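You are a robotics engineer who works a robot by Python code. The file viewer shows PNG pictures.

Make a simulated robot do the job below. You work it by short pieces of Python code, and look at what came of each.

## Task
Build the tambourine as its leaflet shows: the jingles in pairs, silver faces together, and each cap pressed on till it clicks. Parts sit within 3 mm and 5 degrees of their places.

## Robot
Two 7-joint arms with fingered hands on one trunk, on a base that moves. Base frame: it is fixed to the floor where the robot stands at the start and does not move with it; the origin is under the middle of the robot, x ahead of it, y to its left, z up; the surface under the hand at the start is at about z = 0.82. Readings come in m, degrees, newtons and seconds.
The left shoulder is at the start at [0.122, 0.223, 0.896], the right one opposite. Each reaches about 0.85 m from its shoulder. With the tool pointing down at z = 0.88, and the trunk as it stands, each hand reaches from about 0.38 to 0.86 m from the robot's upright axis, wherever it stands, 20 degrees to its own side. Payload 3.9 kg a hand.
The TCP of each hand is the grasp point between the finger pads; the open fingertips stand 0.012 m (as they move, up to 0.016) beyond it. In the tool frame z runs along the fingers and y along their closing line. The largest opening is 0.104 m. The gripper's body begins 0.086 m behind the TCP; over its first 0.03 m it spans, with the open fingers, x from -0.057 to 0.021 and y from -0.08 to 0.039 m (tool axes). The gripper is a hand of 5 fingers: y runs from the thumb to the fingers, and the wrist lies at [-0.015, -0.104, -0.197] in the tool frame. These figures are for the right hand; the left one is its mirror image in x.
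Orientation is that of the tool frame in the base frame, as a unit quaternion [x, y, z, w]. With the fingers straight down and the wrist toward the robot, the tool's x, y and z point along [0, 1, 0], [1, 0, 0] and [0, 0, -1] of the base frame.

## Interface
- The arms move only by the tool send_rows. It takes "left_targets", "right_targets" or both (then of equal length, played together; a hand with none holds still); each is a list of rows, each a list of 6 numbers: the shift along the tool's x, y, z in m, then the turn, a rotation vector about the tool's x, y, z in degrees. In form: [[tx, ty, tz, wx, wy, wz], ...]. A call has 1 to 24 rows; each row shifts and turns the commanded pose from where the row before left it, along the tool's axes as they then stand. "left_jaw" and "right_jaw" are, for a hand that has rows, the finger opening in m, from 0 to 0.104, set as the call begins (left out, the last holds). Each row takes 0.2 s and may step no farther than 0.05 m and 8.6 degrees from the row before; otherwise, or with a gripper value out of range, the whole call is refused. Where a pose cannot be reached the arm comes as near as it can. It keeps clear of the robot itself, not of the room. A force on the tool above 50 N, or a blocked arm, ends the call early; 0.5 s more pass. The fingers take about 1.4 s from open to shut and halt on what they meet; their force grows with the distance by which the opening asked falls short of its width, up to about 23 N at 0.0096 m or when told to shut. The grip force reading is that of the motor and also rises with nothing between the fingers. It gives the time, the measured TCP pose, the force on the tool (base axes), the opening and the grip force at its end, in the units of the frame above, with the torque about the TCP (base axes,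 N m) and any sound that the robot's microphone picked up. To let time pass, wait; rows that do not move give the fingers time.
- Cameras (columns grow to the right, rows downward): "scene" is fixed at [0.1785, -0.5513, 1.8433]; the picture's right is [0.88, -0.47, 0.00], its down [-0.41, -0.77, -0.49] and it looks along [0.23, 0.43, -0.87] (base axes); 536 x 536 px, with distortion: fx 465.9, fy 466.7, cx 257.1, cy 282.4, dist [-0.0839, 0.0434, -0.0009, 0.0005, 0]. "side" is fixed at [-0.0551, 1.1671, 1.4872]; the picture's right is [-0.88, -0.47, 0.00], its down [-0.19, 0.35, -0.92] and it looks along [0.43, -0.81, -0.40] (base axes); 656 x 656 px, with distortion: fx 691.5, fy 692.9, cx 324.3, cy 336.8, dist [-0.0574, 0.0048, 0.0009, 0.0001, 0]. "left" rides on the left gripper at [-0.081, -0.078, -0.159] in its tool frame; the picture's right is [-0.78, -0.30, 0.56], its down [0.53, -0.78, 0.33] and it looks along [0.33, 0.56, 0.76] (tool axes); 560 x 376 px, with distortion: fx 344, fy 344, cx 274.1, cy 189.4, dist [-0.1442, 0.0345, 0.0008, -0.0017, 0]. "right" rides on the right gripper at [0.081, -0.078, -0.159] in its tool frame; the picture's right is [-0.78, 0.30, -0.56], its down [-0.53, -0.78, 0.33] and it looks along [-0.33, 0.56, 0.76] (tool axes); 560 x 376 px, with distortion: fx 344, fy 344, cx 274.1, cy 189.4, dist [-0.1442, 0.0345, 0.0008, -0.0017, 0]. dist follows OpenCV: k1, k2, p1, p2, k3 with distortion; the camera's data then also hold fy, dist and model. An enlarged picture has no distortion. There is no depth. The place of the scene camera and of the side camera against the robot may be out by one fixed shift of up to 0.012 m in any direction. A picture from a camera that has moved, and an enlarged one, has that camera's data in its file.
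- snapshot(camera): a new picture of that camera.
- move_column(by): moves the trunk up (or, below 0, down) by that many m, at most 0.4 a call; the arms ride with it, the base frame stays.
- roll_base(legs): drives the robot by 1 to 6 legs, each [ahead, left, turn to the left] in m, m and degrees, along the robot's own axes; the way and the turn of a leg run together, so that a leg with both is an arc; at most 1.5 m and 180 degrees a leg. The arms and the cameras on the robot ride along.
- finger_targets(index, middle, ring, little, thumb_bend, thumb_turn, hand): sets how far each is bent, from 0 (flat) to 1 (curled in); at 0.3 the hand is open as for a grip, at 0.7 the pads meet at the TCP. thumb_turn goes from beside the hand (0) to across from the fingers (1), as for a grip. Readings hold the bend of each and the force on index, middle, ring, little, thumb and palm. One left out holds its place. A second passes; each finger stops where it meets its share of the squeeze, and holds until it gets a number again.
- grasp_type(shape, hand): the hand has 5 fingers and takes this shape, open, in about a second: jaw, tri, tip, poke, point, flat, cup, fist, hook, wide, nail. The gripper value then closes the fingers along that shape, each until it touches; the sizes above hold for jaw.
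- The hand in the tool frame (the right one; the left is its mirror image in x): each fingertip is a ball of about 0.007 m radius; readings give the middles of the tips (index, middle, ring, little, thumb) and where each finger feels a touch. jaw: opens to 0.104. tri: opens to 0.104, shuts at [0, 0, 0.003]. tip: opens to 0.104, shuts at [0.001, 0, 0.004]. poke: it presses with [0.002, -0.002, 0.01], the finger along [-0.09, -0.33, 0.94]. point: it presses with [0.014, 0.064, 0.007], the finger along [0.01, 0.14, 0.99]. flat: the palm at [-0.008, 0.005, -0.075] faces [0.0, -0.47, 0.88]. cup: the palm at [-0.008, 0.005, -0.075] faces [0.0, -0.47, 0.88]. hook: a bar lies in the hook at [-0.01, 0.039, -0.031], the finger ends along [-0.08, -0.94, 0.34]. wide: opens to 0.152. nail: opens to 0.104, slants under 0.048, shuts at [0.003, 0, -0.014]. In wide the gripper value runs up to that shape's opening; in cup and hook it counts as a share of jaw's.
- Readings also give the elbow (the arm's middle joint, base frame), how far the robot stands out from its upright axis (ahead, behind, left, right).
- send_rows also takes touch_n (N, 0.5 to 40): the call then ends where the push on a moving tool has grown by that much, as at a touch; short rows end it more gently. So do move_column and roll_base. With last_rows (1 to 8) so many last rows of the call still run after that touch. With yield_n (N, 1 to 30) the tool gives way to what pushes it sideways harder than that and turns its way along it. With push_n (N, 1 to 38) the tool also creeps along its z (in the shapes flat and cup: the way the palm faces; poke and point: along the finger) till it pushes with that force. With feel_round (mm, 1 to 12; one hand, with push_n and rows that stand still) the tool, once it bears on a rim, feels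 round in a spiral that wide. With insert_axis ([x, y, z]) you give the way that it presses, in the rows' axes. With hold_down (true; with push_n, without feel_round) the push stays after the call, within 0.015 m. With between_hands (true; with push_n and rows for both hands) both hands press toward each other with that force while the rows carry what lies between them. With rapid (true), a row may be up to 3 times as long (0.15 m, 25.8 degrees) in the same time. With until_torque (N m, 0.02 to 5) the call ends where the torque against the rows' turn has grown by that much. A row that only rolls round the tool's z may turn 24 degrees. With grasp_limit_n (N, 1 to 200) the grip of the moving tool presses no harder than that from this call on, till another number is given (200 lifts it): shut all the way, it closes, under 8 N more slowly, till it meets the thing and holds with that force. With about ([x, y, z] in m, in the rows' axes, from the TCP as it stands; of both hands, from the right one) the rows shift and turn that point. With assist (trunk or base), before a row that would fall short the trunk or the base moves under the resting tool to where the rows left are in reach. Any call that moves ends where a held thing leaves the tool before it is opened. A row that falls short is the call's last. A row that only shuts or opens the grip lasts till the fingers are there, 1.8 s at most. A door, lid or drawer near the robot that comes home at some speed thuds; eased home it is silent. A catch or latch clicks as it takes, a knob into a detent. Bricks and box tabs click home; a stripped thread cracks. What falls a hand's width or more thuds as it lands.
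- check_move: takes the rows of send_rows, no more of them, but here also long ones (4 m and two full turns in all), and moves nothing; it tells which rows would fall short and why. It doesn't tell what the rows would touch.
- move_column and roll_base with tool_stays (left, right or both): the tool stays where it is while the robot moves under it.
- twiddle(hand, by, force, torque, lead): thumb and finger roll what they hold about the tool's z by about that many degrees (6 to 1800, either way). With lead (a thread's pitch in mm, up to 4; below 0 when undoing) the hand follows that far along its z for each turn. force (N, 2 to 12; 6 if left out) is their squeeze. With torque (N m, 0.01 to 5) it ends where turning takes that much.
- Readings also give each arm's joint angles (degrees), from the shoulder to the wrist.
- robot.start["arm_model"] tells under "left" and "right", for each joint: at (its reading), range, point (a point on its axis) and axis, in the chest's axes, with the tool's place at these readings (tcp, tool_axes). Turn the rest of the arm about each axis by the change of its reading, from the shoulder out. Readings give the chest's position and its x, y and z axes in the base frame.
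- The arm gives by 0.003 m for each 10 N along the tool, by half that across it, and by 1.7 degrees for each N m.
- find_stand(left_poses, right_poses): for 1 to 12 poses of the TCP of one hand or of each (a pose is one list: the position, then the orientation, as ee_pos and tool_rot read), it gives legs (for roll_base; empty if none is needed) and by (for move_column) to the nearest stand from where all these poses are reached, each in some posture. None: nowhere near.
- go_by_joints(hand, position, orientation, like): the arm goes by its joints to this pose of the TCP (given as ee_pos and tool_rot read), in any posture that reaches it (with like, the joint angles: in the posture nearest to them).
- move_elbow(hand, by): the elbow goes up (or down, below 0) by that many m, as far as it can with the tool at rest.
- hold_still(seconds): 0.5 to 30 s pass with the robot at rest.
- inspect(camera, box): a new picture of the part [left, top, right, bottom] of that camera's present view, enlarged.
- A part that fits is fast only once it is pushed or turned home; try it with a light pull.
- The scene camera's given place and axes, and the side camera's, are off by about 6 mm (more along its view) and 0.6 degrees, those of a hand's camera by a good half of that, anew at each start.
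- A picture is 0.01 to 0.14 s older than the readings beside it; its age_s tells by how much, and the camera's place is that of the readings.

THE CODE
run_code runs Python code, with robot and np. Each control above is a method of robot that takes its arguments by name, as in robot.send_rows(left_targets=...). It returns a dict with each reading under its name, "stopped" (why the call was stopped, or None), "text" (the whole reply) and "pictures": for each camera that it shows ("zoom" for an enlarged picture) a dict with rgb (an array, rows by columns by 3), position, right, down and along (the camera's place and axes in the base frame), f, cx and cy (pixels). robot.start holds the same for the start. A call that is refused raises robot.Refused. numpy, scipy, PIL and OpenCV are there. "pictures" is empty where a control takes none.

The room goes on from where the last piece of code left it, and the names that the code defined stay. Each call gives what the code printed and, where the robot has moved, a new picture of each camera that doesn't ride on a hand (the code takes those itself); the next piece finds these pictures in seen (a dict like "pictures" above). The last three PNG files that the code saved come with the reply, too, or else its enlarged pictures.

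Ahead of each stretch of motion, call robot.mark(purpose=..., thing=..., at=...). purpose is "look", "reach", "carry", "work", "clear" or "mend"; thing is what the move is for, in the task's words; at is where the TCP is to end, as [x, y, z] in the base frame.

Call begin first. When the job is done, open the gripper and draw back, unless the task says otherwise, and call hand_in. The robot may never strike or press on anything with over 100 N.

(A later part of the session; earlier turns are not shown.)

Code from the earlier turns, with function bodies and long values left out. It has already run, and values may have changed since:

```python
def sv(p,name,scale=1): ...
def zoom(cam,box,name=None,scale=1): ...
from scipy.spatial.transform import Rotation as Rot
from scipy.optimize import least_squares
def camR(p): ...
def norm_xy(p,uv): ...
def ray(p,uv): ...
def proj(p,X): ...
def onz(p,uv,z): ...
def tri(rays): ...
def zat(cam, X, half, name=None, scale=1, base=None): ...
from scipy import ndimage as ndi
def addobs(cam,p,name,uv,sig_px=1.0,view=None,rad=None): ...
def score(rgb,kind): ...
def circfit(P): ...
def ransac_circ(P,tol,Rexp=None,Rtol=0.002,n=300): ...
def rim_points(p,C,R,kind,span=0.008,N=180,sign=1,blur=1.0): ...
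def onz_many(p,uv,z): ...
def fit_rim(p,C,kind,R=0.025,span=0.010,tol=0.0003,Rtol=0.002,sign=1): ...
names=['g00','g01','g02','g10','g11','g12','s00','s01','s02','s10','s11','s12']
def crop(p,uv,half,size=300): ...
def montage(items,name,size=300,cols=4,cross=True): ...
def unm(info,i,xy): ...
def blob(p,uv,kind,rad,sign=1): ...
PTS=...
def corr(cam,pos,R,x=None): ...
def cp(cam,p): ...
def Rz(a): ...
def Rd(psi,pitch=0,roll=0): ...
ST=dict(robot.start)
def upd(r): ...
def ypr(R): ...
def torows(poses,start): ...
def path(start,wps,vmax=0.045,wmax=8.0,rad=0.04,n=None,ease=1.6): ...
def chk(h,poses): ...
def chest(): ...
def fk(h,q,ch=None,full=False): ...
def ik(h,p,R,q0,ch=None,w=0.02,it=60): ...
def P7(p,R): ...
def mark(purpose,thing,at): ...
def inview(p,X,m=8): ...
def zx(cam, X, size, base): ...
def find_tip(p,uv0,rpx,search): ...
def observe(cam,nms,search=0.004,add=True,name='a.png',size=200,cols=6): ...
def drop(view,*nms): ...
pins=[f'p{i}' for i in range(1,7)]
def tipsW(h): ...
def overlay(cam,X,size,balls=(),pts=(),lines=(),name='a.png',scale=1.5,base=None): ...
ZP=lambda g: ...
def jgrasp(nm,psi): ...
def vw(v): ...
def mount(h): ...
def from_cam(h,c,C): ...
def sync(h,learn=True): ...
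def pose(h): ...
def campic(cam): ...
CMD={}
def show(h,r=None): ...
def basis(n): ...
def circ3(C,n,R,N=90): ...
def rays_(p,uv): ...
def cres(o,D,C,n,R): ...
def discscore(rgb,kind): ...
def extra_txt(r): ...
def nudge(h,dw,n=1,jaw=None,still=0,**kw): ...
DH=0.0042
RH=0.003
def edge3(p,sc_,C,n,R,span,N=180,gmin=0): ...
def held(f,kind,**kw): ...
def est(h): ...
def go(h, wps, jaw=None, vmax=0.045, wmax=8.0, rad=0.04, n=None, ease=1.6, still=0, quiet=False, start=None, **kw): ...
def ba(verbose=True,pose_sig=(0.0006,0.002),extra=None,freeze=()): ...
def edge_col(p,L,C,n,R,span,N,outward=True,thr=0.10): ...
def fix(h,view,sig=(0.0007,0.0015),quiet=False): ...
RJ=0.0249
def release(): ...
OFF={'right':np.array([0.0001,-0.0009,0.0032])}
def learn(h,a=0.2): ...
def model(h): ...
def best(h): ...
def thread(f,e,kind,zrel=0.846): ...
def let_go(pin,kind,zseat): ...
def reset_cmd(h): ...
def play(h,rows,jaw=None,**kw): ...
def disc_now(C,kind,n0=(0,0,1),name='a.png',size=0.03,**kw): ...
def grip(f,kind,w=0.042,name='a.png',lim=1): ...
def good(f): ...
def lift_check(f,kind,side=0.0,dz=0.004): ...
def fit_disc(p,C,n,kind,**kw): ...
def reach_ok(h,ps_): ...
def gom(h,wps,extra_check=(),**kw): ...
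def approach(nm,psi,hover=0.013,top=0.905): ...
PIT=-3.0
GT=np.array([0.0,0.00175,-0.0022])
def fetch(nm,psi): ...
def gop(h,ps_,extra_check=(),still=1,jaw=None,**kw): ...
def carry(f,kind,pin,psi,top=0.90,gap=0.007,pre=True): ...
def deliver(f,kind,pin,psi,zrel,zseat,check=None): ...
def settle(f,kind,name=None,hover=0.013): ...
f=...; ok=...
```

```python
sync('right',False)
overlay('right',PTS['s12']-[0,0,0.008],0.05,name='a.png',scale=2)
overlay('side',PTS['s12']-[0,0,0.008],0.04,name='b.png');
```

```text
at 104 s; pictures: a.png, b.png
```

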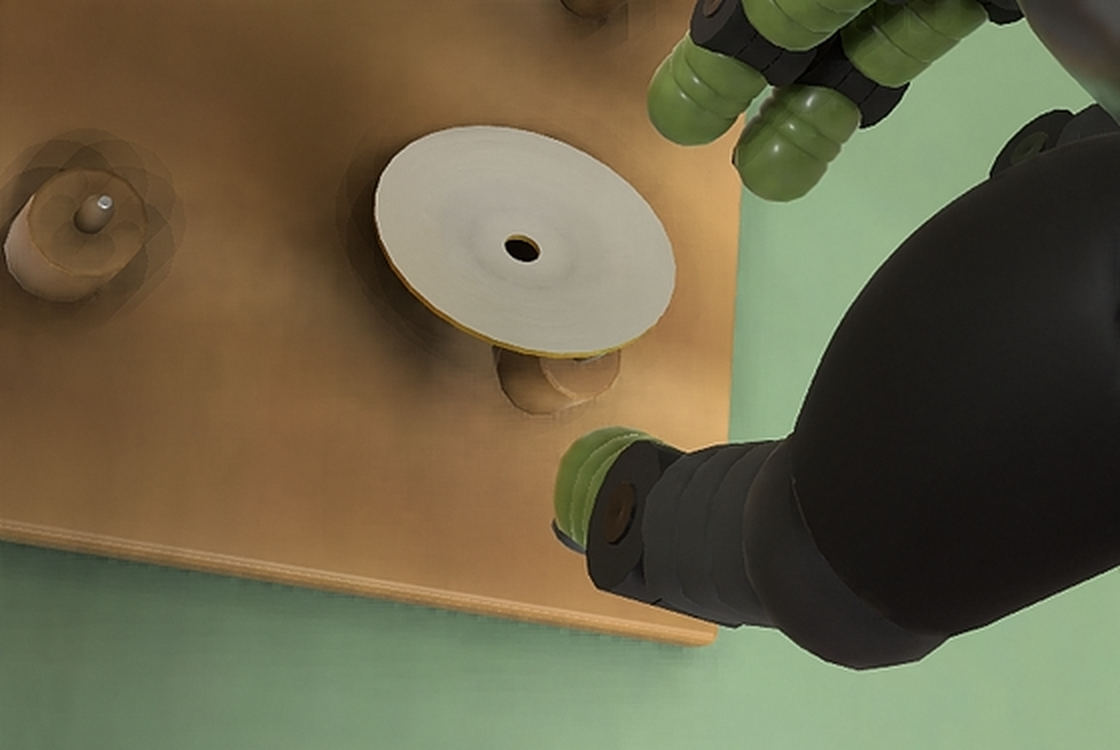

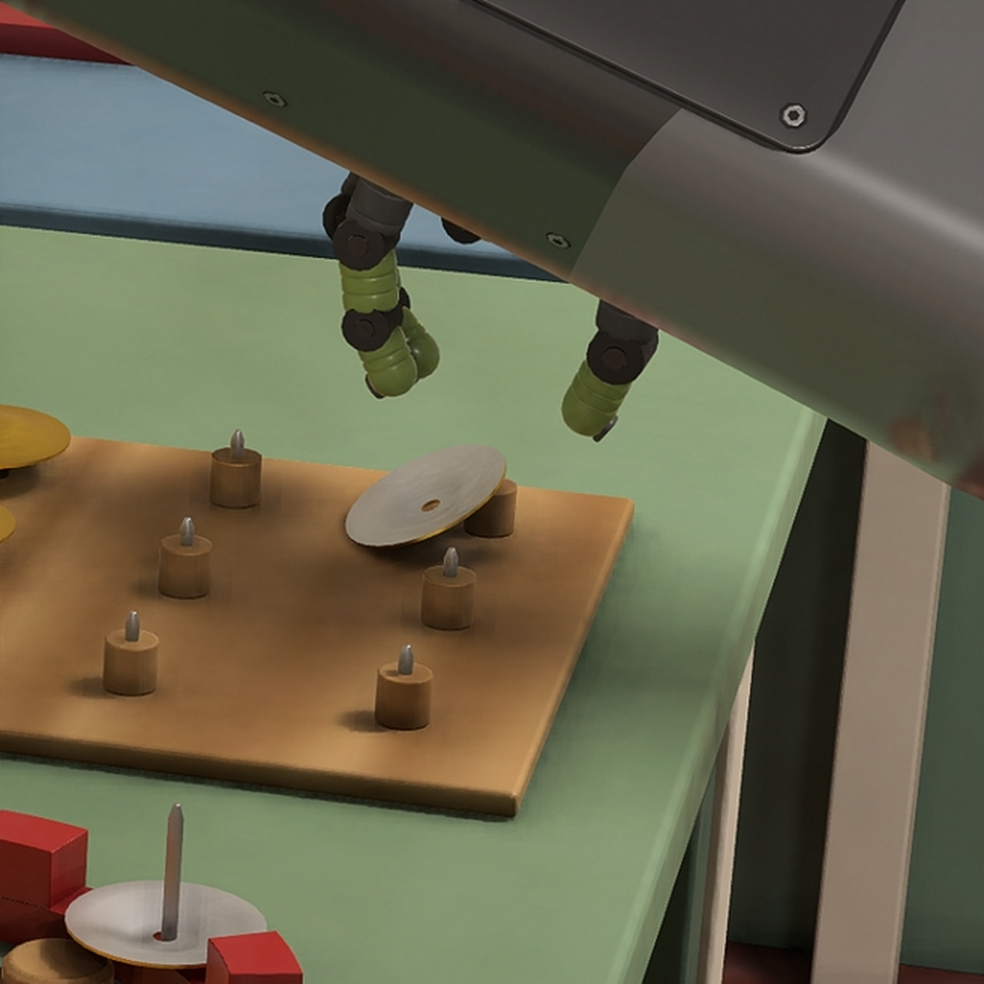

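```python
n0=np.array([0.48,0.15,0.86]); C0=np.array([0.451,-0.477,0.84])
f=disc_now(C0,'silver',n0=n0,size=0.04,name='a.png')
f=disc_now(f['C'],'silver',n0=f['n'],size=0.03,name='a.png')
v,_=observe('right',['g12','g11','g10','g02'],search=0.002,name=None)
pf,Rf=fix('right',v); Cw=pf+Rf@f['Ct']; nw=Rf@f['nt']; print(Cw,nw,'tilt',np.degrees(np.arccos(nw[2])),'dir',np.degrees(np.arctan2(nw[1],nw[0])))
rim=circ3(Cw,nw,RJ); print('lowest',rim[rim[:,2].argmin()],'highest',rim[rim[:,2].argmax()])
pegs=[np.r_[PTS[n][:2],0] for n in names[6:]]
L=[circ3(Cw,nw,RJ)]+[circ3(p_+[0,0,z],[0,0,1],0.007) for p_ in pegs for z in(0.826,0.840)]
overlay('side',PTS['s11']-[0,0,0.008],0.06,lines=L,name='b.png',scale=1.8);
```

```text
disc [ 0.4465 -0.4692  0.8398] k (180, 32, 0.03) rms 0.046 | in tool mm [13.1 13.1 37.5] tilt [16.8 21.2] hole [11.9 11.4 41.1] depth [-28.9 -29.  -22.4]
   disc [ 0.4465 -0.4692  0.8397] k (180, 31, 0.03) rms 0.042 | in tool mm [13.1 13.1 37.6] tilt [16.8 21.2] hole [11.8 11.4 41.2] depth [-29.  -29.  -22.5]
right13 g12:[ 1.45 -0.48] g11:[1.26 0.3 ] g02:[ 1.66 -0.41]
   fix mm [-0.1  0.5 -0.5] deg [-0.    0.02  0.03] res [0.6 0.1 0.5 0.4 0.4 0.2]
[ 0.4461 -0.4694  0.8391] [0.3943 0.2583 0.8819] tilt 28.122771280770657 dir 33.226988933368325
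lowest [ 0.464  -0.4566  0.8274] highest [ 0.4282 -0.4821  0.8508]
at 104 s; pictures: a.png, b.png
```

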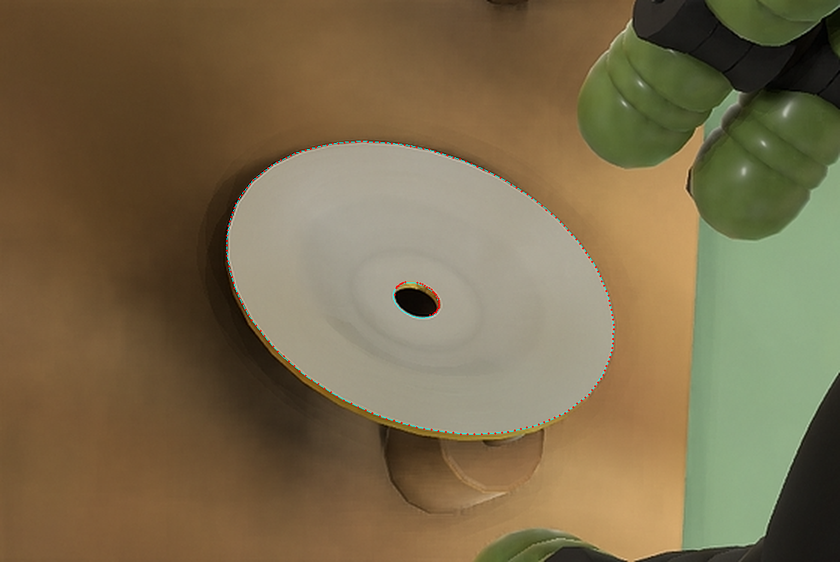

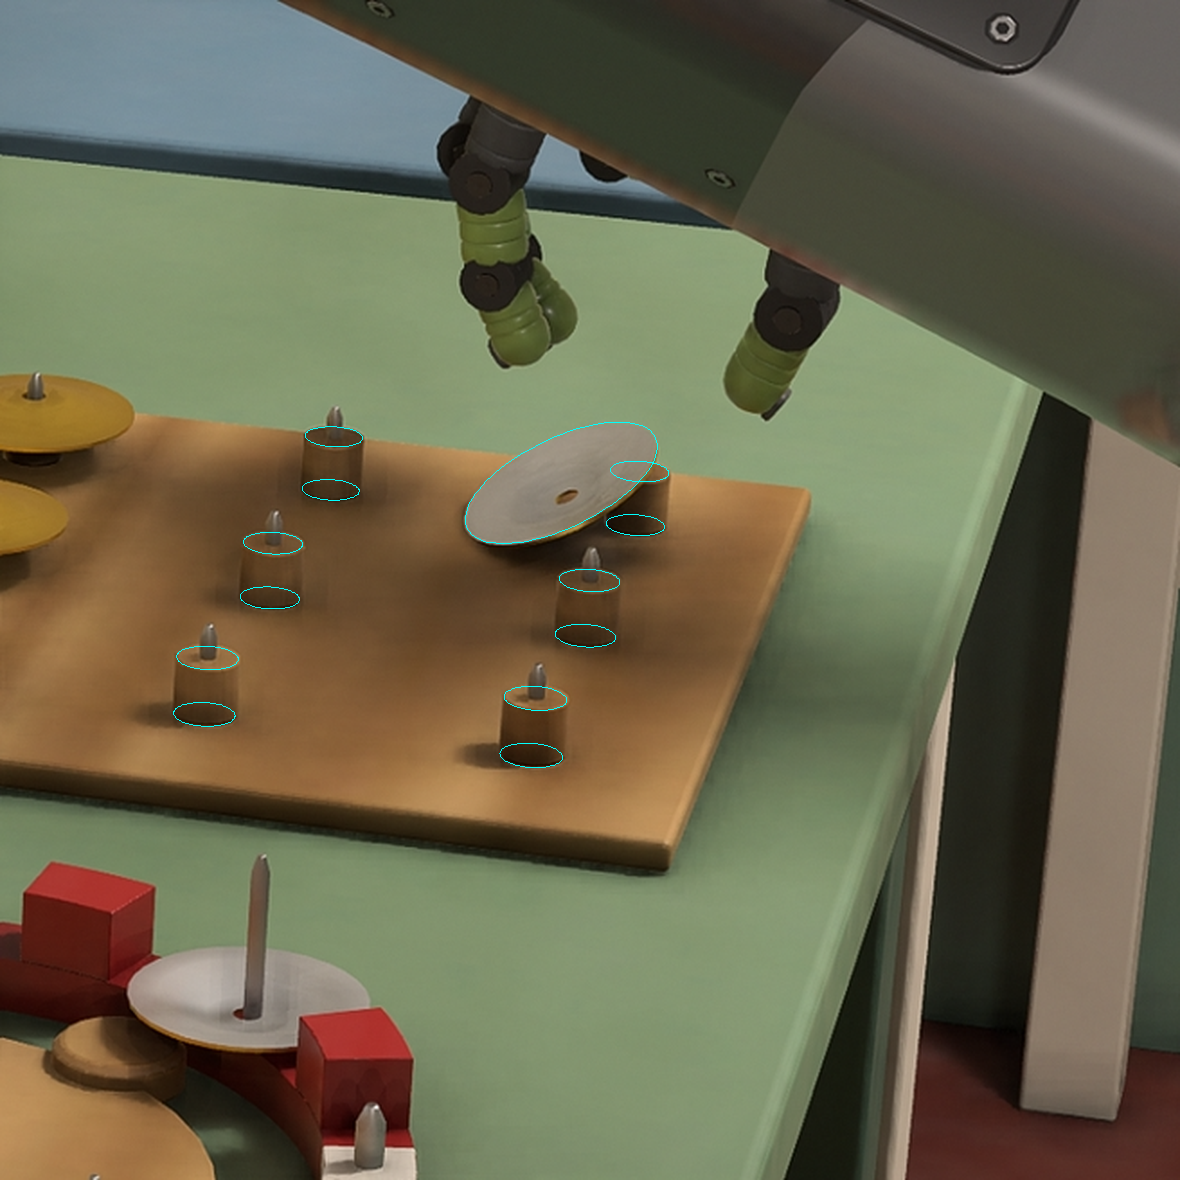

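```python
ax=np.cross([0,0,1.],nw); Rt=Rot.from_rotvec(ax/np.linalg.norm(ax)*np.arccos(nw[2])).as_matrix()
Rm=Rt@Rd(-61.6,-2); GM=np.array([0.0,0.0021,-0.0015]); gm=Cw-Rm@GM
TIPS=np.array([[0.0085,0.0295,0.0037],[-0.0088,0.0298,0.0037],[0,-0.03,0.0026]])
print('tips',gm+TIPS@Rm.T)
mark('mend','silver jingle',gm)
ps_=path((model('right'),CMD['right'][1]),[(gm+0.042*nw,Rm),(gm+0.013*nw,Rm)],vmax=0.02,wmax=8,rad=0.012,ease=1.8)
gop('right',ps_,extra_check=[(gm,Rm),(gm+[0,0,0.02],Rd(-61.6,-3))],jaw=0.060)
f=disc_now(Cw,'silver',n0=nw,name='a.png')
overlay('side',Cw,0.05,name='b.png');
```

```text
tips [[ 0.4644 -0.4911  0.8325]
 [ 0.451  -0.4984  0.8406]
 [ 0.4286 -0.4428  0.8332]]
[106.2] right [ 0.4515 -0.463   0.8475] ypr [-61.29  -4.46 -27.85] F [0.2, 0.3, -0.8] w 0.0607 g 0.1 ff [0.0, 0.1, 0.0, 0.0, 0.0, 0.0] stop None {}
    true-cmd mm [ 1.87  1.62 -1.58] deg [-0.12 -0.29 -0.12]
    rows 12 err mm [ 1.3  2.3 -0.8]
   disc [ 0.4508 -0.4615  0.8445] k (96, 6, -0.01) rms 0.063 | in tool mm [ 1.5 -1.8  2.6] tilt [25.9  0.9] hole [ 1.5 -2.2  6.7] depth [-1.6 -3.8  1.2]
at 106 s; pictures: scene, side, a.png, b.png
```

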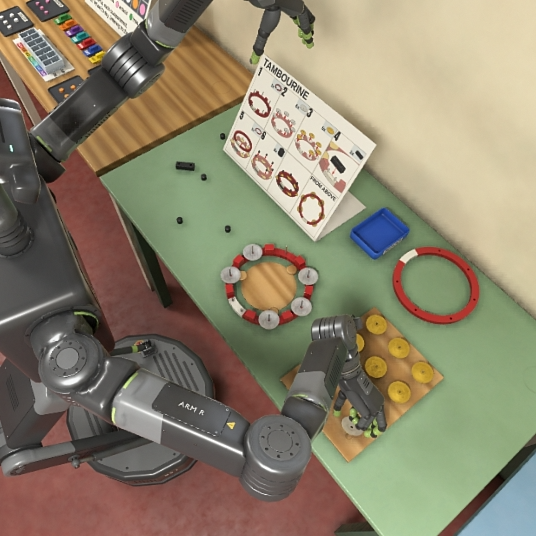

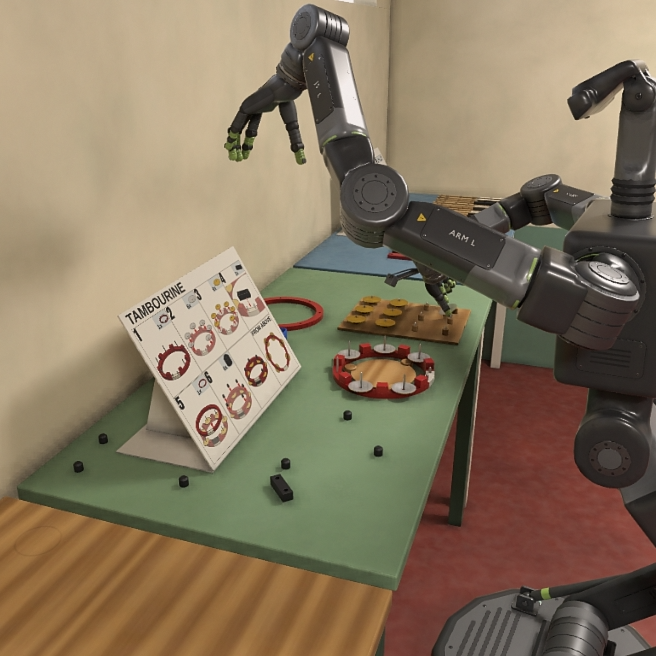

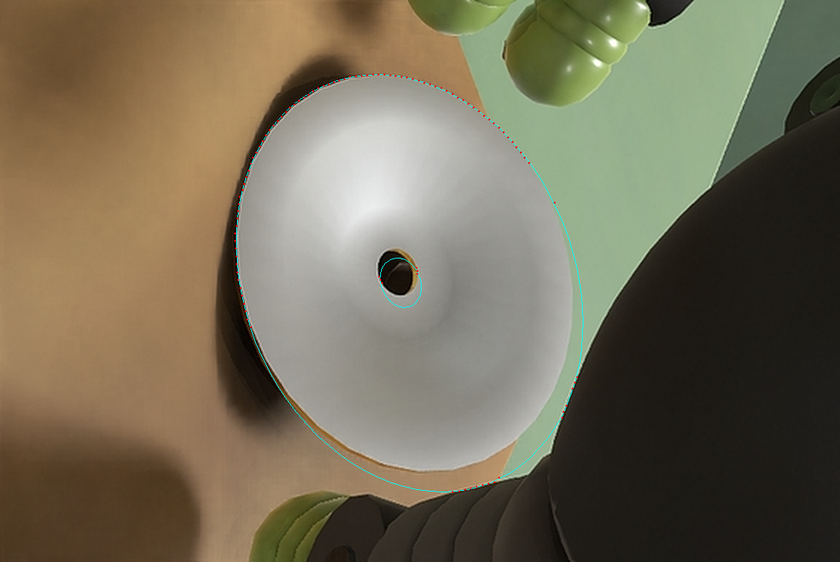

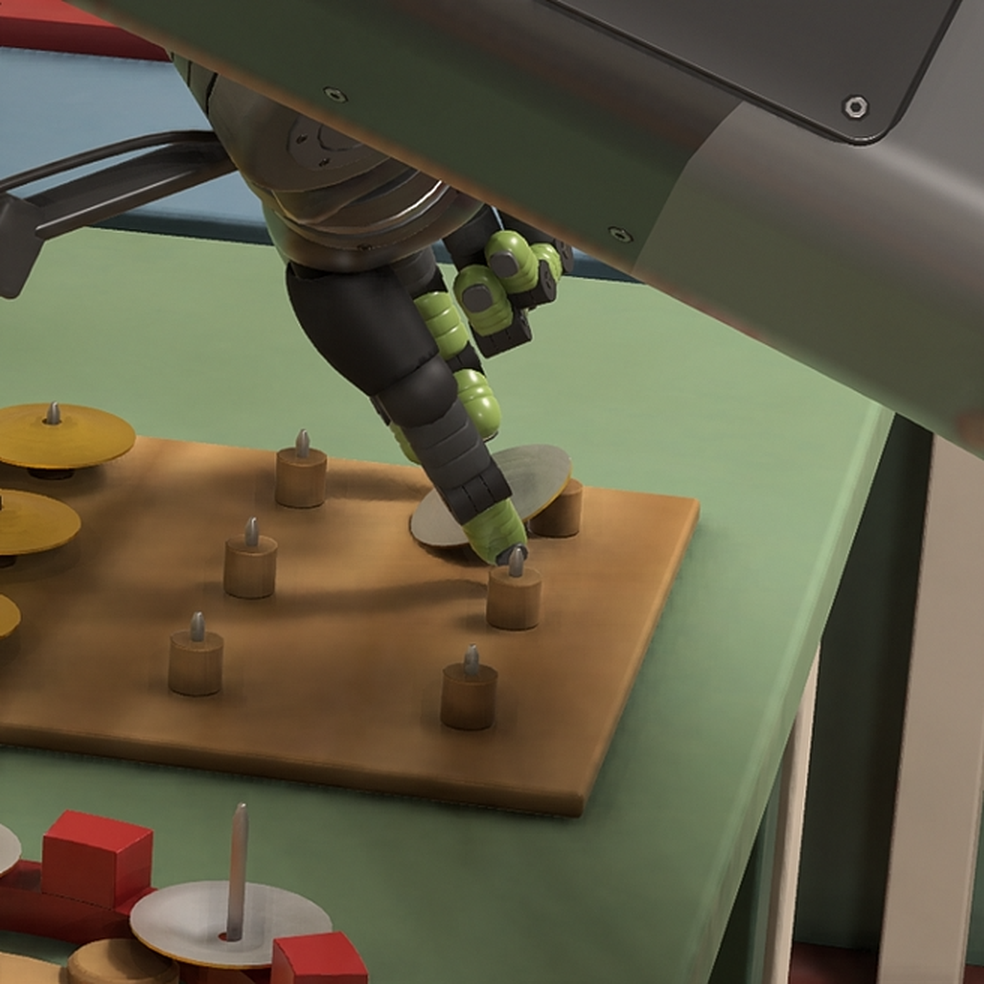

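```python
def edge_first(p,L,C,n,r0,r1,N=120,thr=0.13):
    a,b,n=basis(np.array(n,float)); H,W=L.shape[:2]; out=[]; rr=np.linspace(r0,r1,200)[:,None]
    for t in np.linspace(0,2*np.pi,N,endpoint=False):
        uv=proj(p,C+rr*(a*np.cos(t)+b*np.sin(t))); ok=(uv[:,0]>1)&(uv[:,0]<W-2)&(uv[:,1]>1)&(uv[:,1]<H-2); uv=uv[ok]
        if len(uv)<40: continue
        v=np.stack([ndi.map_coordinates(L[...,k],[uv[:,1],uv[:,0]],order=1) for k in range(3)],1)
        s=max(int(round(1.5/np.linalg.norm(uv[1]-uv[0]))),1); d=v[2*s:]-v[:-2*s]; m=d.mean(1,keepdims=True); d=np.sqrt(((d-m)**2).sum(1)*4+m[:,0]**2*0.3)
        hit=np.nonzero(d>thr)[0]
        if len(hit): i=hit[0]; i+=d[i:i+2*s+1].argmax(); out.append(uv[i+s])
    return np.array(out).reshape(-1,2)
def _fit1(p,C,n,kind,R=None,tilt_sig=1.0,hole=True,**kw):
    R=R or RJ; o=np.array(p['position']); n=np.array(n,float)/np.linalg.norm(n); n0=n[:2]/n[2]; x=np.r_[C,n0]
    nn=lambda x:np.r_[x[3:],1]/np.linalg.norm(np.r_[x[3:],1]); s=-DH if kind=='silver' else DH; Dh=np.zeros((0,3)); uh=np.zeros((0,2))
    rs=lambda x:np.r_[cres(o,D,x[:3],nn(x),R),cres(o,Dh,x[:3]+s*nn(x),nn(x),RH),(x[3:]-n0)/tilt_sig*0.0001]
    L=np.log(ndi.gaussian_filter(p['rgb'].astype(float),(0.5,0.5,0))+25)
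    for k in range(4):
        if k<2: uv=edge_first(p,L,x[:3],nn(x),R-(0.007,0.002)[k],R+(0.007,0.002)[k])
        else:
            uv=edge_col(p,L,x[:3],nn(x),R,0.0009,180)
            if hole: uh=edge_col(p,L,x[:3]+s*nn(x),nn(x),RH,0.0011,60,False); Dh=rays_(p,uh) if len(uh) else np.zeros((0,3))
        D=rays_(p,uv)
        for fs in((0.001,0.0003,0.0001) if k<2 else (0.0002,0.00007)):
            x=least_squares(rs,x,loss='cauchy',f_scale=fs,x_scale=[.001]*3+[.03]*2).x
    e=cres(o,D,x[:3],nn(x),R); m=np.abs(e)<0.00015; eh=cres(o,Dh,x[:3]+s*nn(x),nn(x),RH); mh=np.abs(eh)<0.0002
    return dict(C=x[:3],n=nn(x),H=x[:3]+s*nn(x),k=(int(m.sum()),int(mh.sum()),round(float(eh[mh].mean()*1000),2) if mh.any() else None),rms=e[m].std(),uv=np.r_[uv[m],uh[mh]])
f=disc_now(Cw,'silver',n0=nw,name='a.png'); print(np.degrees(f['nt'][:2]))
```

```text
disc [ 0.4471 -0.4703  0.8381] k (179, 43, 0.0) rms 0.041 | in tool mm [-2.   3.5 12. ] tilt [27.1 -2.1] hole [-2.   3.3 16.2] depth [-8.9 -9.5 -7.6]
[0.3935 2.1876]
at 106 s; pictures: a.png
```

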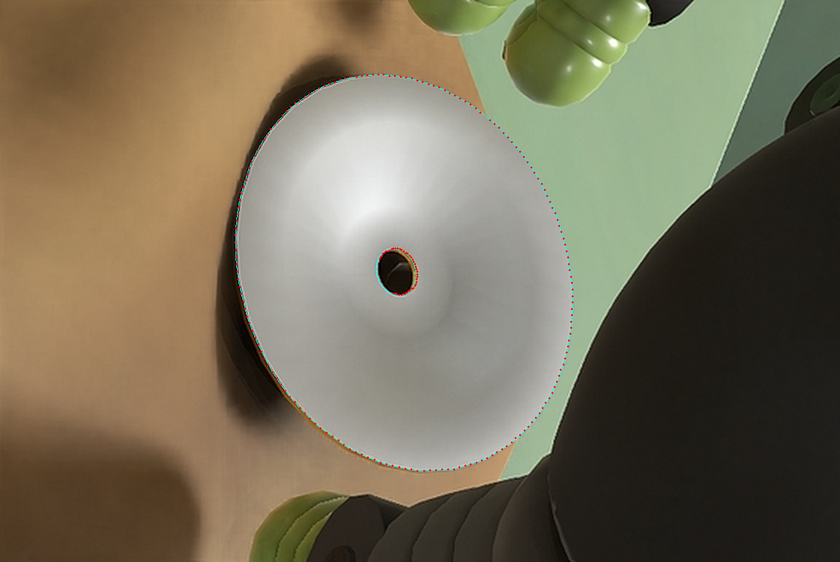

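```python
d=f['Ct']-np.array([0.0,0.0021,-0.001]); d[:2]*=0.85
r=play('right',[[*map(float,d/3),0,0,0]]*3); show('right',r); learn('right')
f=disc_now(Cw,'silver',n0=nw,name='a.png')
R=pose('right')[1]; print('tips z',(Cw-R@f['Ct']+TIPS@R.T)[:,2])
overlay('side',Cw,0.04,name='b.png');
```

```text
[107.3] right [ 0.4459 -0.4659  0.842 ] ypr [-61.28  -4.14 -27.57] F [2.6, 1.4, 8.4] w 0.0596 g 0.1 ff [0.1, 0.1, 0.1, 0.0, 7.8, 0.0] stop None {'right_touch': [None, None, None, None, [0.0022, -0.0422, 0.0124]]}
    true-cmd mm [1.93 4.18 3.44] deg [ 0.29 -0.38 -0.18]
   disc [ 0.446  -0.4697  0.8394] k (167, 42, 0.0) rms 0.043 | in tool mm [-0.3  3.2  3.3] tilt [27. -2.] hole [-0.4  3.   7.5] depth [-1.2 -1.9 -0.2]
tips z [0.8365 0.8445 0.8373]
at 107 s; pictures: scene, side, a.png, b.png
```

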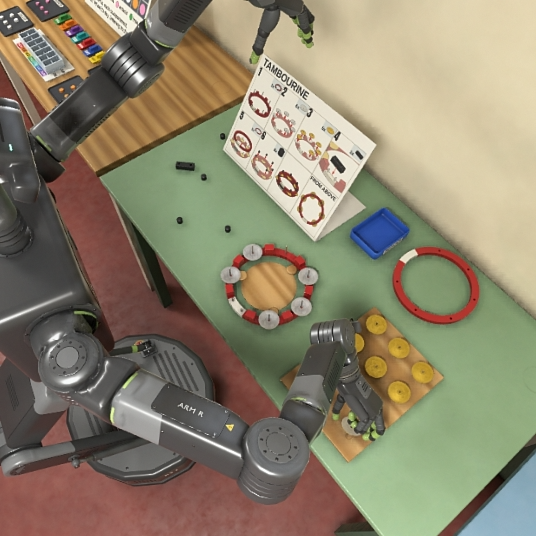

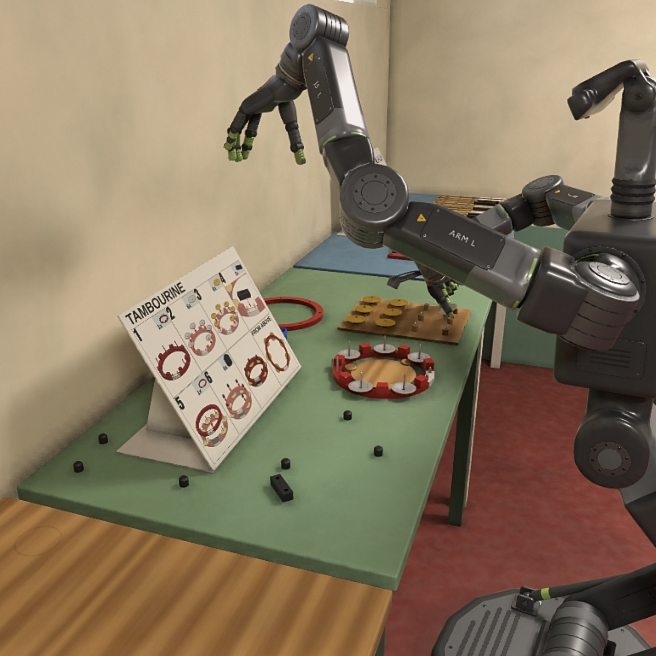

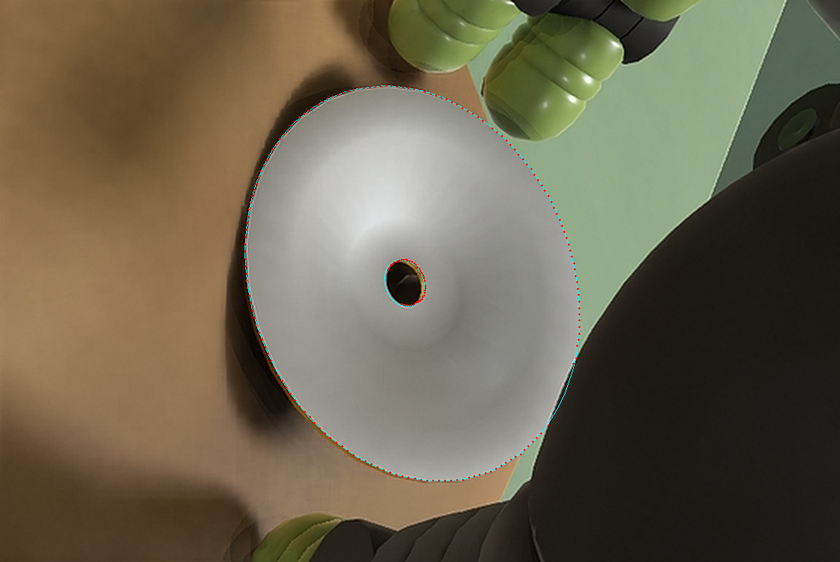

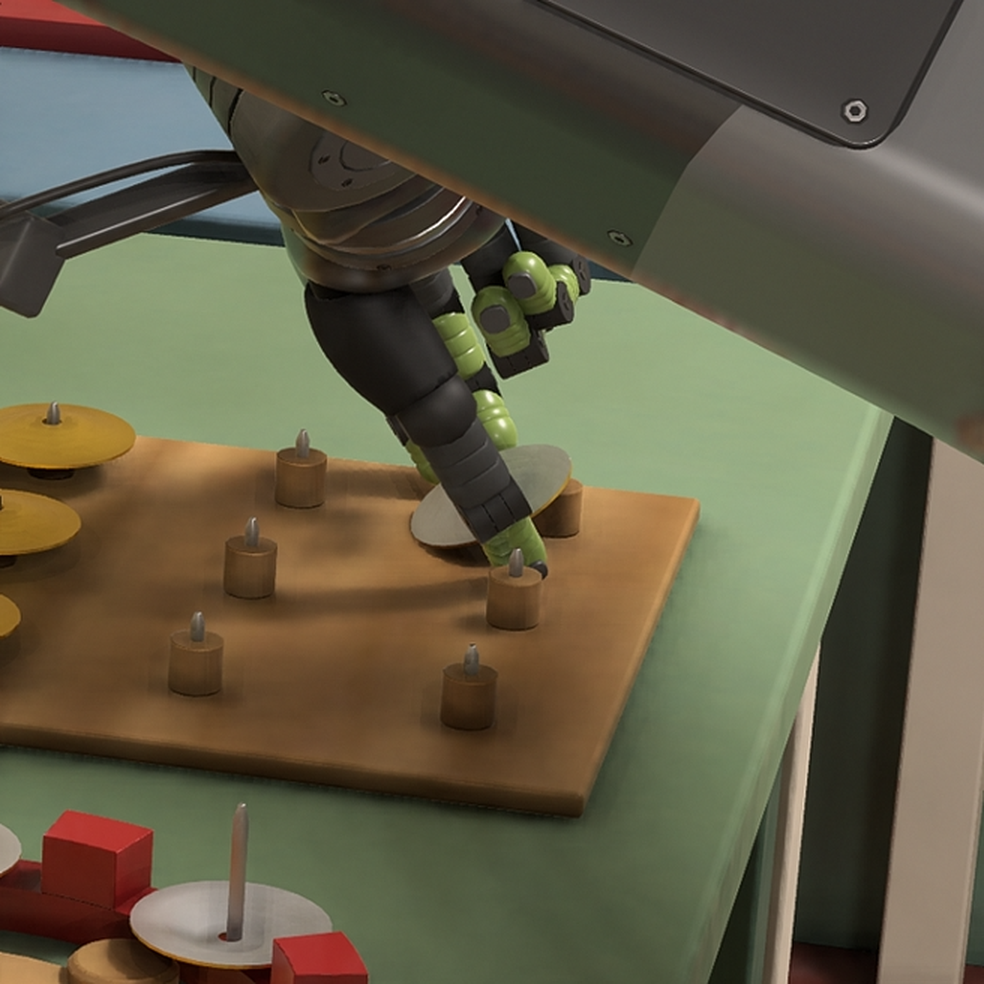

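```python
print(ST['right_fingertips'])
OFF['right']=np.array([0.0008,0.0008,-0.001])
mark('mend','silver jingle',gm+0.035*nw)
r=play('right',[[0,0,-0.008,0,0,0],[0,0,-0.016,0,0,0],[0,0,-0.012,0,0,0]]); show('right',r); learn('right')
r=upd(robot.grasp_type(shape='nail',hand='right')); sync('right'); print(ST['right_fingertips'],ST['right_gripper_width'],ST['right_bend'])
r=play('right',[[0.]*6],jaw=0.047,grasp_limit_n=200); show('right',r); print(ST['right_fingertips'],ST['right_bend'])
T=tipsW('right')[[0,4]]; b=[(t,0.007) for t in T]
overlay('right',T.mean(0),0.04,balls=b,name='a.png',scale=2)
overlay('side',T.mean(0),0.04,balls=b,name='b.png')
overlay('scene',T.mean(0),0.04,balls=b,name='c.png',scale=1.8);
```

```text
[[0.0096, 0.0365, 0.0038], [-0.0086, 0.0368, 0.0041], [-0.0248, -0.0065, -0.0545], [-0.0371, -0.0075, -0.0622], [-0.0007, -0.037, 0.0029]]
[108.5] right [ 0.4576 -0.4582  0.8694] ypr [-61.23  -4.33 -27.88] F [0.1, 0.2, 0.4] w 0.0607 g 0.1 ff [0.0, 0.1, 0.1, 0.0, 0.1, 0.0] stop None {}
    true-cmd mm [ 0.05  1.53 -0.76] deg [-0.03 -0.2  -0.1 ]
[[-0.0003, 0.0587, 0.0024], [-0.0092, -0.0044, -0.0423], [-0.0248, -0.0065, -0.0545], [-0.0371, -0.0075, -0.0622], [-0.0001, -0.0593, 0.0016]] 0.1034 [0.3, 0.9, 0.95, 0.97, 0.33, 0.97]
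[111.3] right [ 0.4577 -0.4578  0.8691] ypr [-61.22  -4.33 -27.89] F [0.9, 0.3, -0.5] w 0.0477 g 0.0 ff [0.0, 0.1, 0.0, 0.0, 0.0, 0.1] stop None {}
    true-cmd mm [ 0.18  1.9  -1.04] deg [-0.03 -0.19 -0.08]
[[0.0007, 0.0296, -0.0148], [-0.0091, -0.0046, -0.0471], [-0.0248, -0.0065, -0.0545], [-0.0371, -0.0075, -0.0622], [0.0009, -0.0327, -0.0144]] [0.61, 0.93, 0.95, 0.96, 0.39, 1.0]
at 111 s; pictures: scene, side, a.png, b.png, c.png
```

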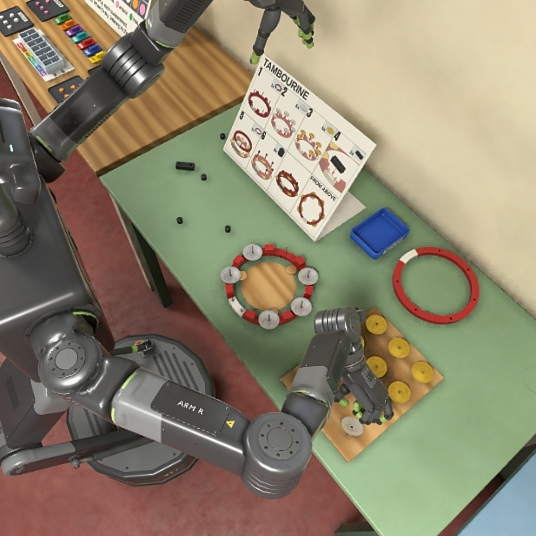

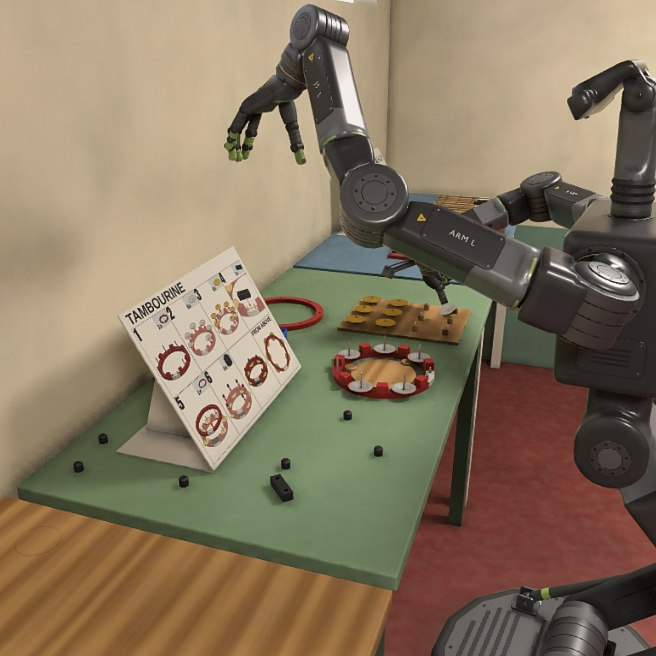

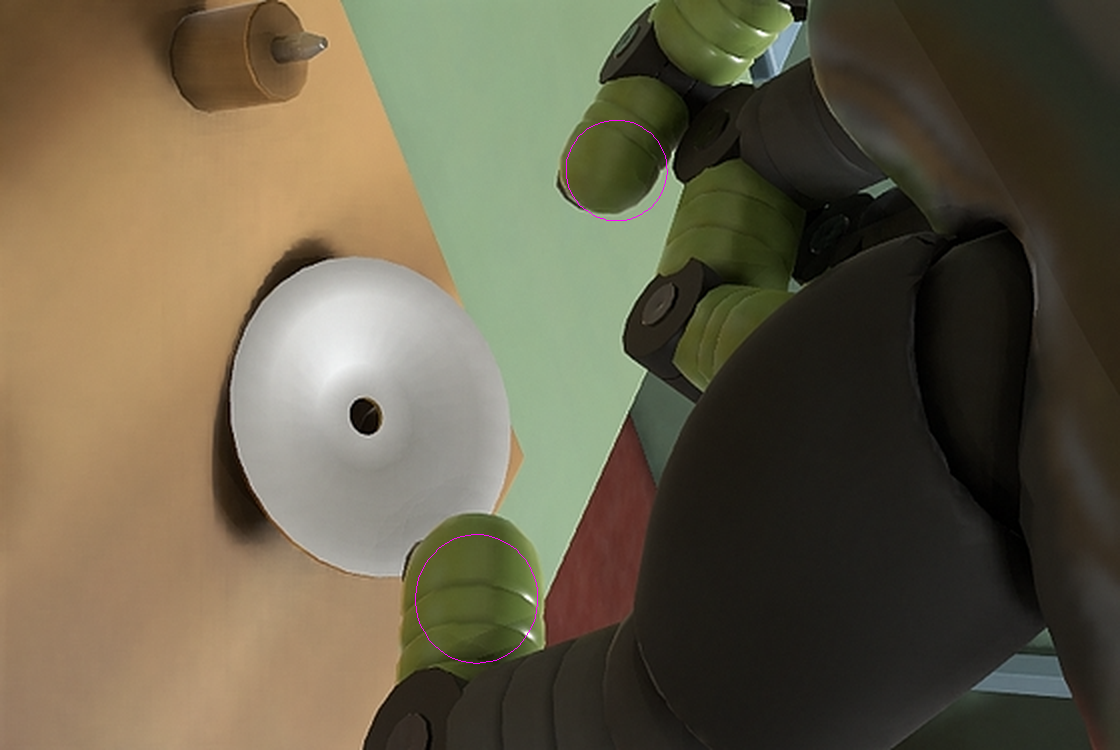

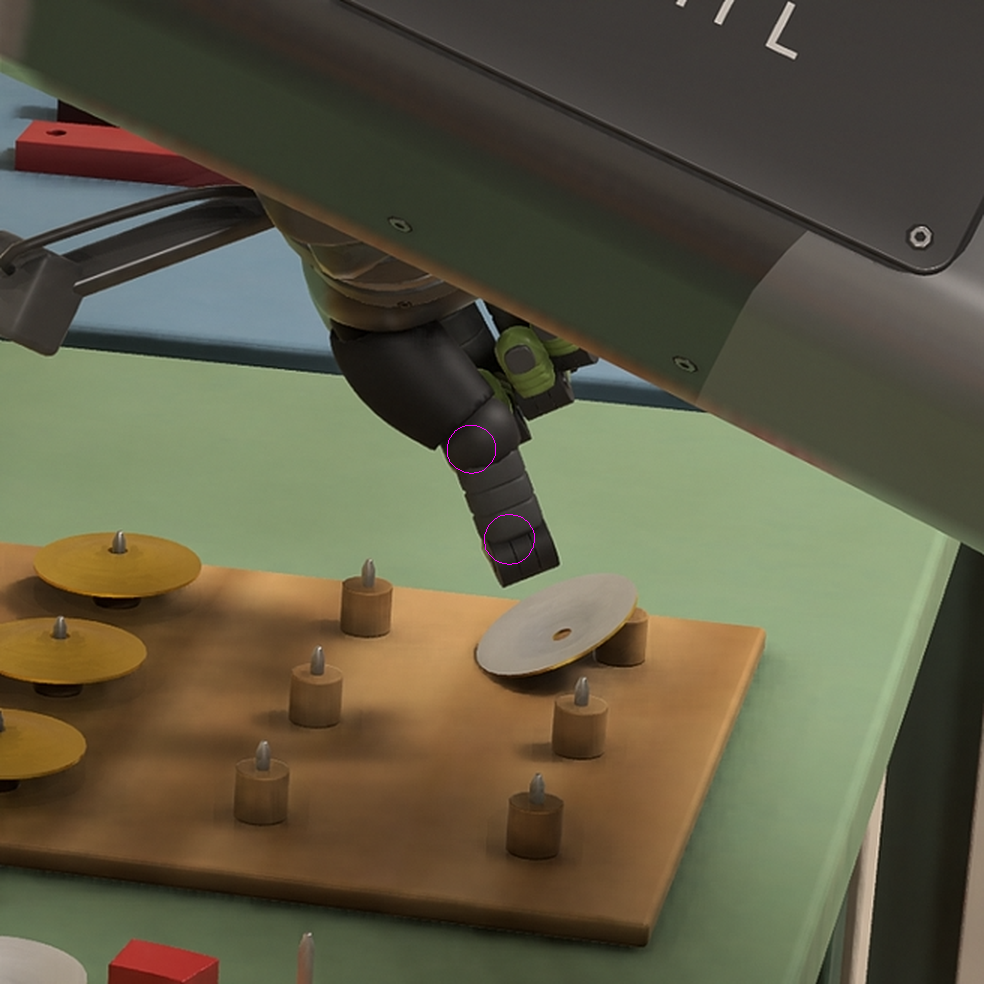

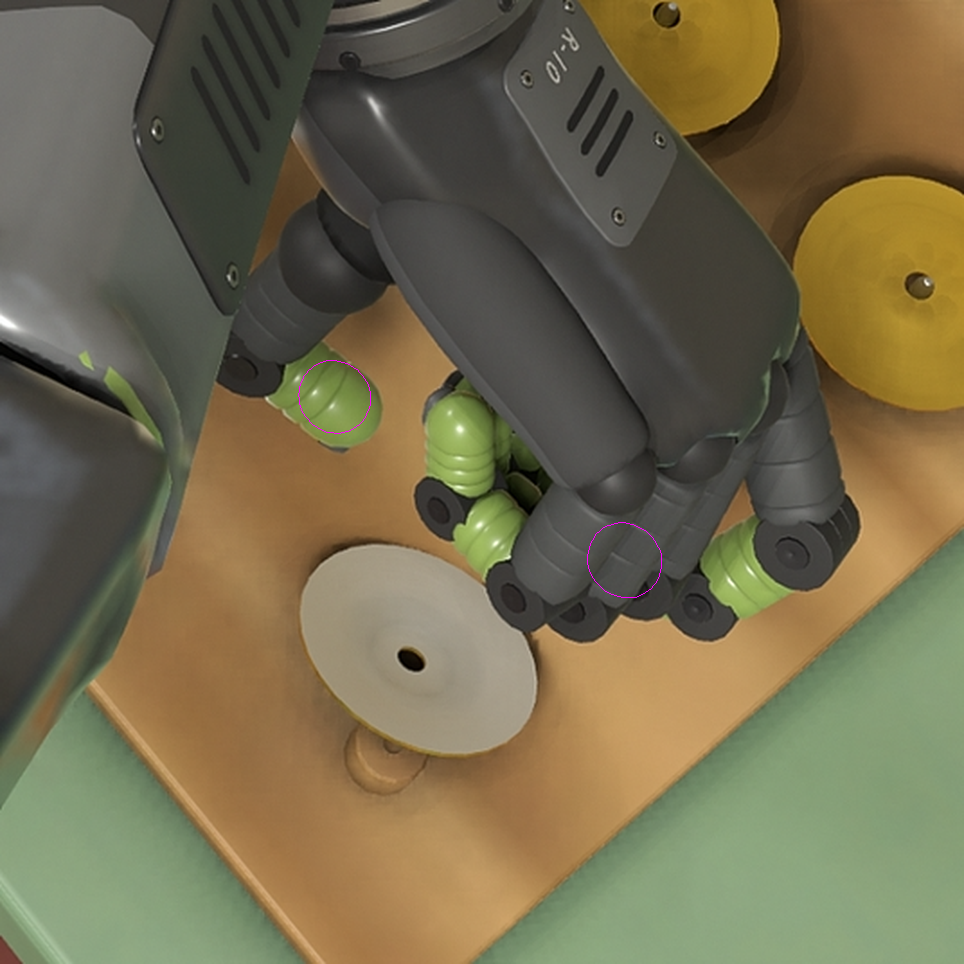

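```python
p,R=pose('right'); W=lambda t:p+R@np.array(t)
pa,_=overlay('right',W([0.001,-0.029,-0.008]),0.013,name='a.png',scale=1.5)
pb,_=overlay('right',W([0.001,0.027,-0.008]),0.013,name='b.png',scale=1.5)
pc_=zat('scene',W([0.001,-0.033,-0.012]),14,base=cp('scene',campic('scene'))); sv(pc_,'c.png',1.5)
def on_tool_x(pic,cam,uv,x):
    o,d=ray(cp(cam,pic),uv); o=(o-p)@R; d=d@R; return o+d*(x-o[0])/d[0]
```

```text
at 111 s; pictures: a.png, b.png, c.png
```

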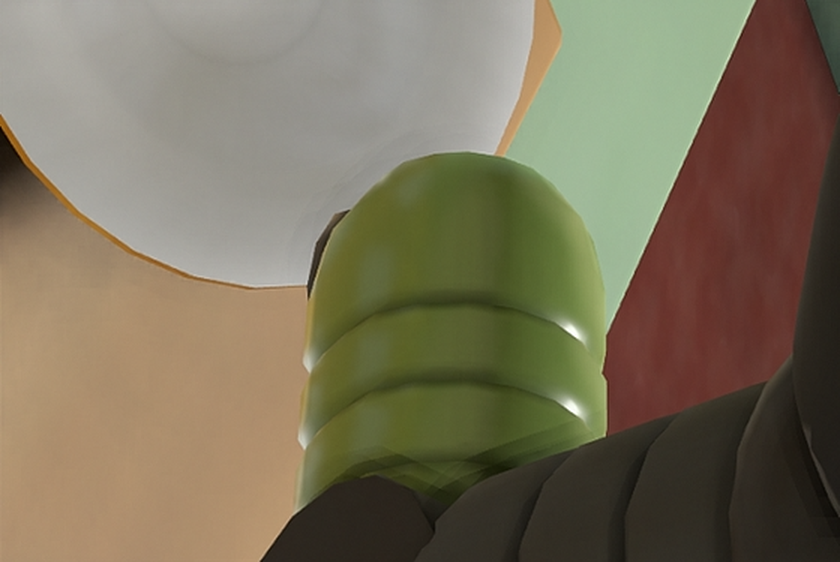

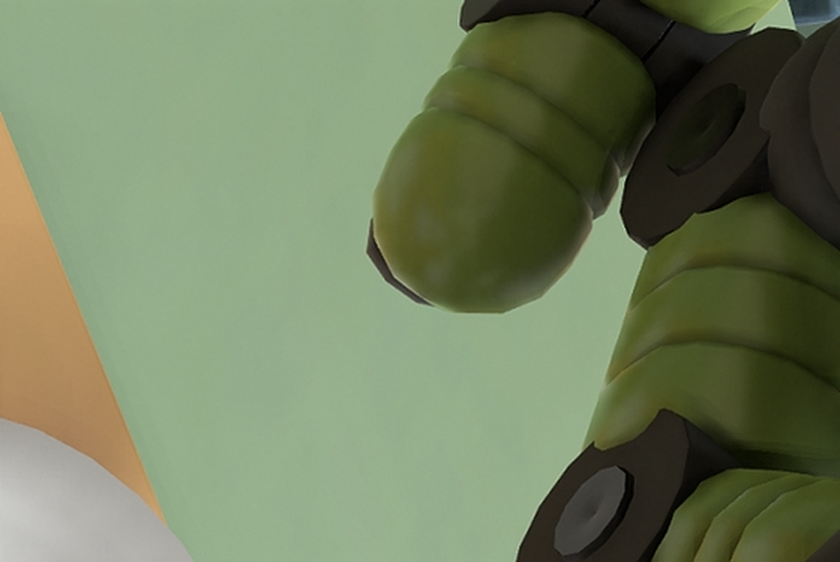

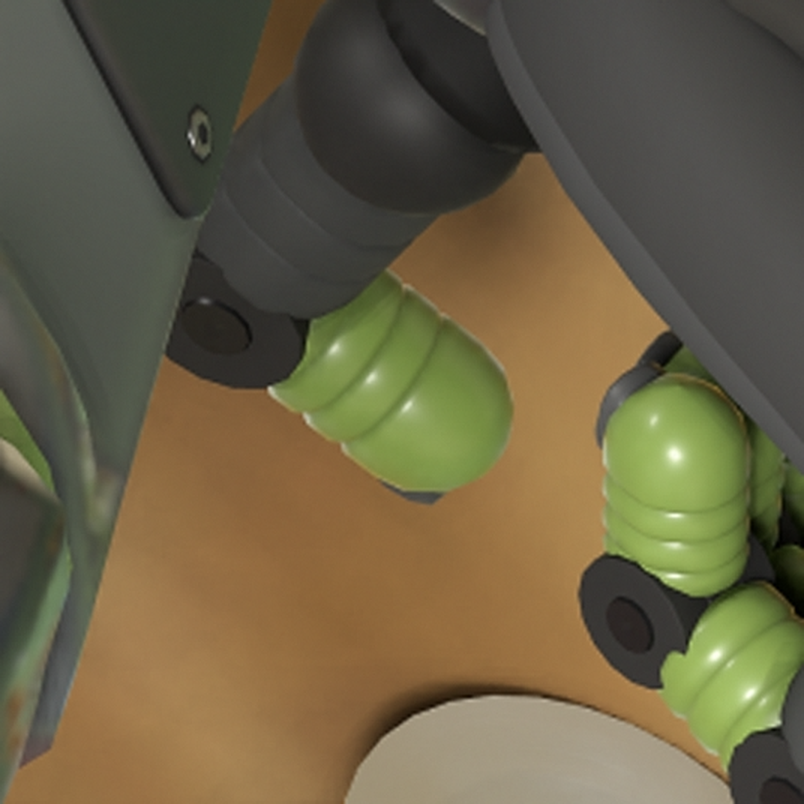

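```python
for x in(0.003,0.005): print('thumb',on_tool_x(pa,'right',np.array((337,212))/1.5,x)*1000,'index',on_tool_x(pb,'right',np.array((368,252))/1.5,x)*1000)
for x in(-0.001,-0.003): print('index far',on_tool_x(pb,'right',np.array((425,303))/1.5,x)*1000,'scene thumb',on_tool_x(pc_,'scene',np.array((436,500))/1.5,x)*1000)
o1=ray(cp('right',pa),np.array((458,292))/1.5); o2=ray(cp('scene',pc_),np.array((432,412))/1.5); X,e=tri([o1,o2]); print('thumb ball',(X-p)@R*1000,e)
o3=ray(cp('scene',pc_),np.array((228,322))/1.5); print('hinge',on_tool_x(pc_,'scene',np.array((215,326))/1.5,-0.008)*1000)
print('index ball',on_tool_x(pb,'right',np.array((483,205))/1.5,0.001)*1000)
```

```text
thumb [  3.     -24.9516   0.8022] index [ 3.     29.5724 -3.8884]
thumb [  5.     -26.3977  -3.2188] index [ 5.     26.7231 -7.7887]
index far [-1.     27.1139 -6.1962] scene thumb [ -1.     -26.2074  -4.7446]
index far [-3.     29.7635 -2.5433] scene thumb [ -3.     -26.0948  -6.7205]
thumb ball [  0.969  -30.221  -12.5777] [np.float64(0.00017504691120559507), np.float64(0.00017504691120555317)]
hinge [ -8.     -50.7964 -17.1595]
index ball [  1.      31.1071 -13.1267]
at 111 s; pictures: none, as the robot has not moved
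```

```python
GN=np.array([0.0008,0.0004,-0.0072]); PN=1.0
R=Rd(-35.5,PN); g=PTS['g12']-R@GN; p=model('right')
mark('reach','gold jingle',g)
ps_=path((p,CMD['right'][1]),[(np.r_[g[:2],0.868],R),(g+[0,0,0.010],R)],vmax=0.035,wmax=8,rad=0.025,ease=2.0)
gop('right',ps_,extra_check=[(g,R)])
f=disc_now(PTS['g12'],'gold',name='a.png',hole=False,tilt_sig=0.003)
sv(f['p'],'b.png',2)
overlay('side',PTS['g12']+[0,0,0.01],0.04,name='c.png');
```

```text
[113.4] right [ 0.5776 -0.458   0.8404] ypr [-35.27   0.7    0.02] F [0.2, -0.3, 1.2] w 0.0482 g 0.1 ff [0.1, 0.0, 0.0, 0.0, 0.0, 0.0] stop None {}
    true-cmd mm [ 0.01  0.68 -1.11] deg [-0.15 -0.26  0.23]
    rows 9 err mm [-0.7  0.1  0. ]
   disc [ 0.5785 -0.4591  0.8368] k (137, 0, None) rms 0.056 | in tool mm [-0.4  1.4  3.6] tilt [ 1.6 -1.1] hole [-0.3  1.3 -0.6] depth [-0.3  0.1 -2.9]
at 113 s; pictures: scene, side, a.png, b.png, c.png
```

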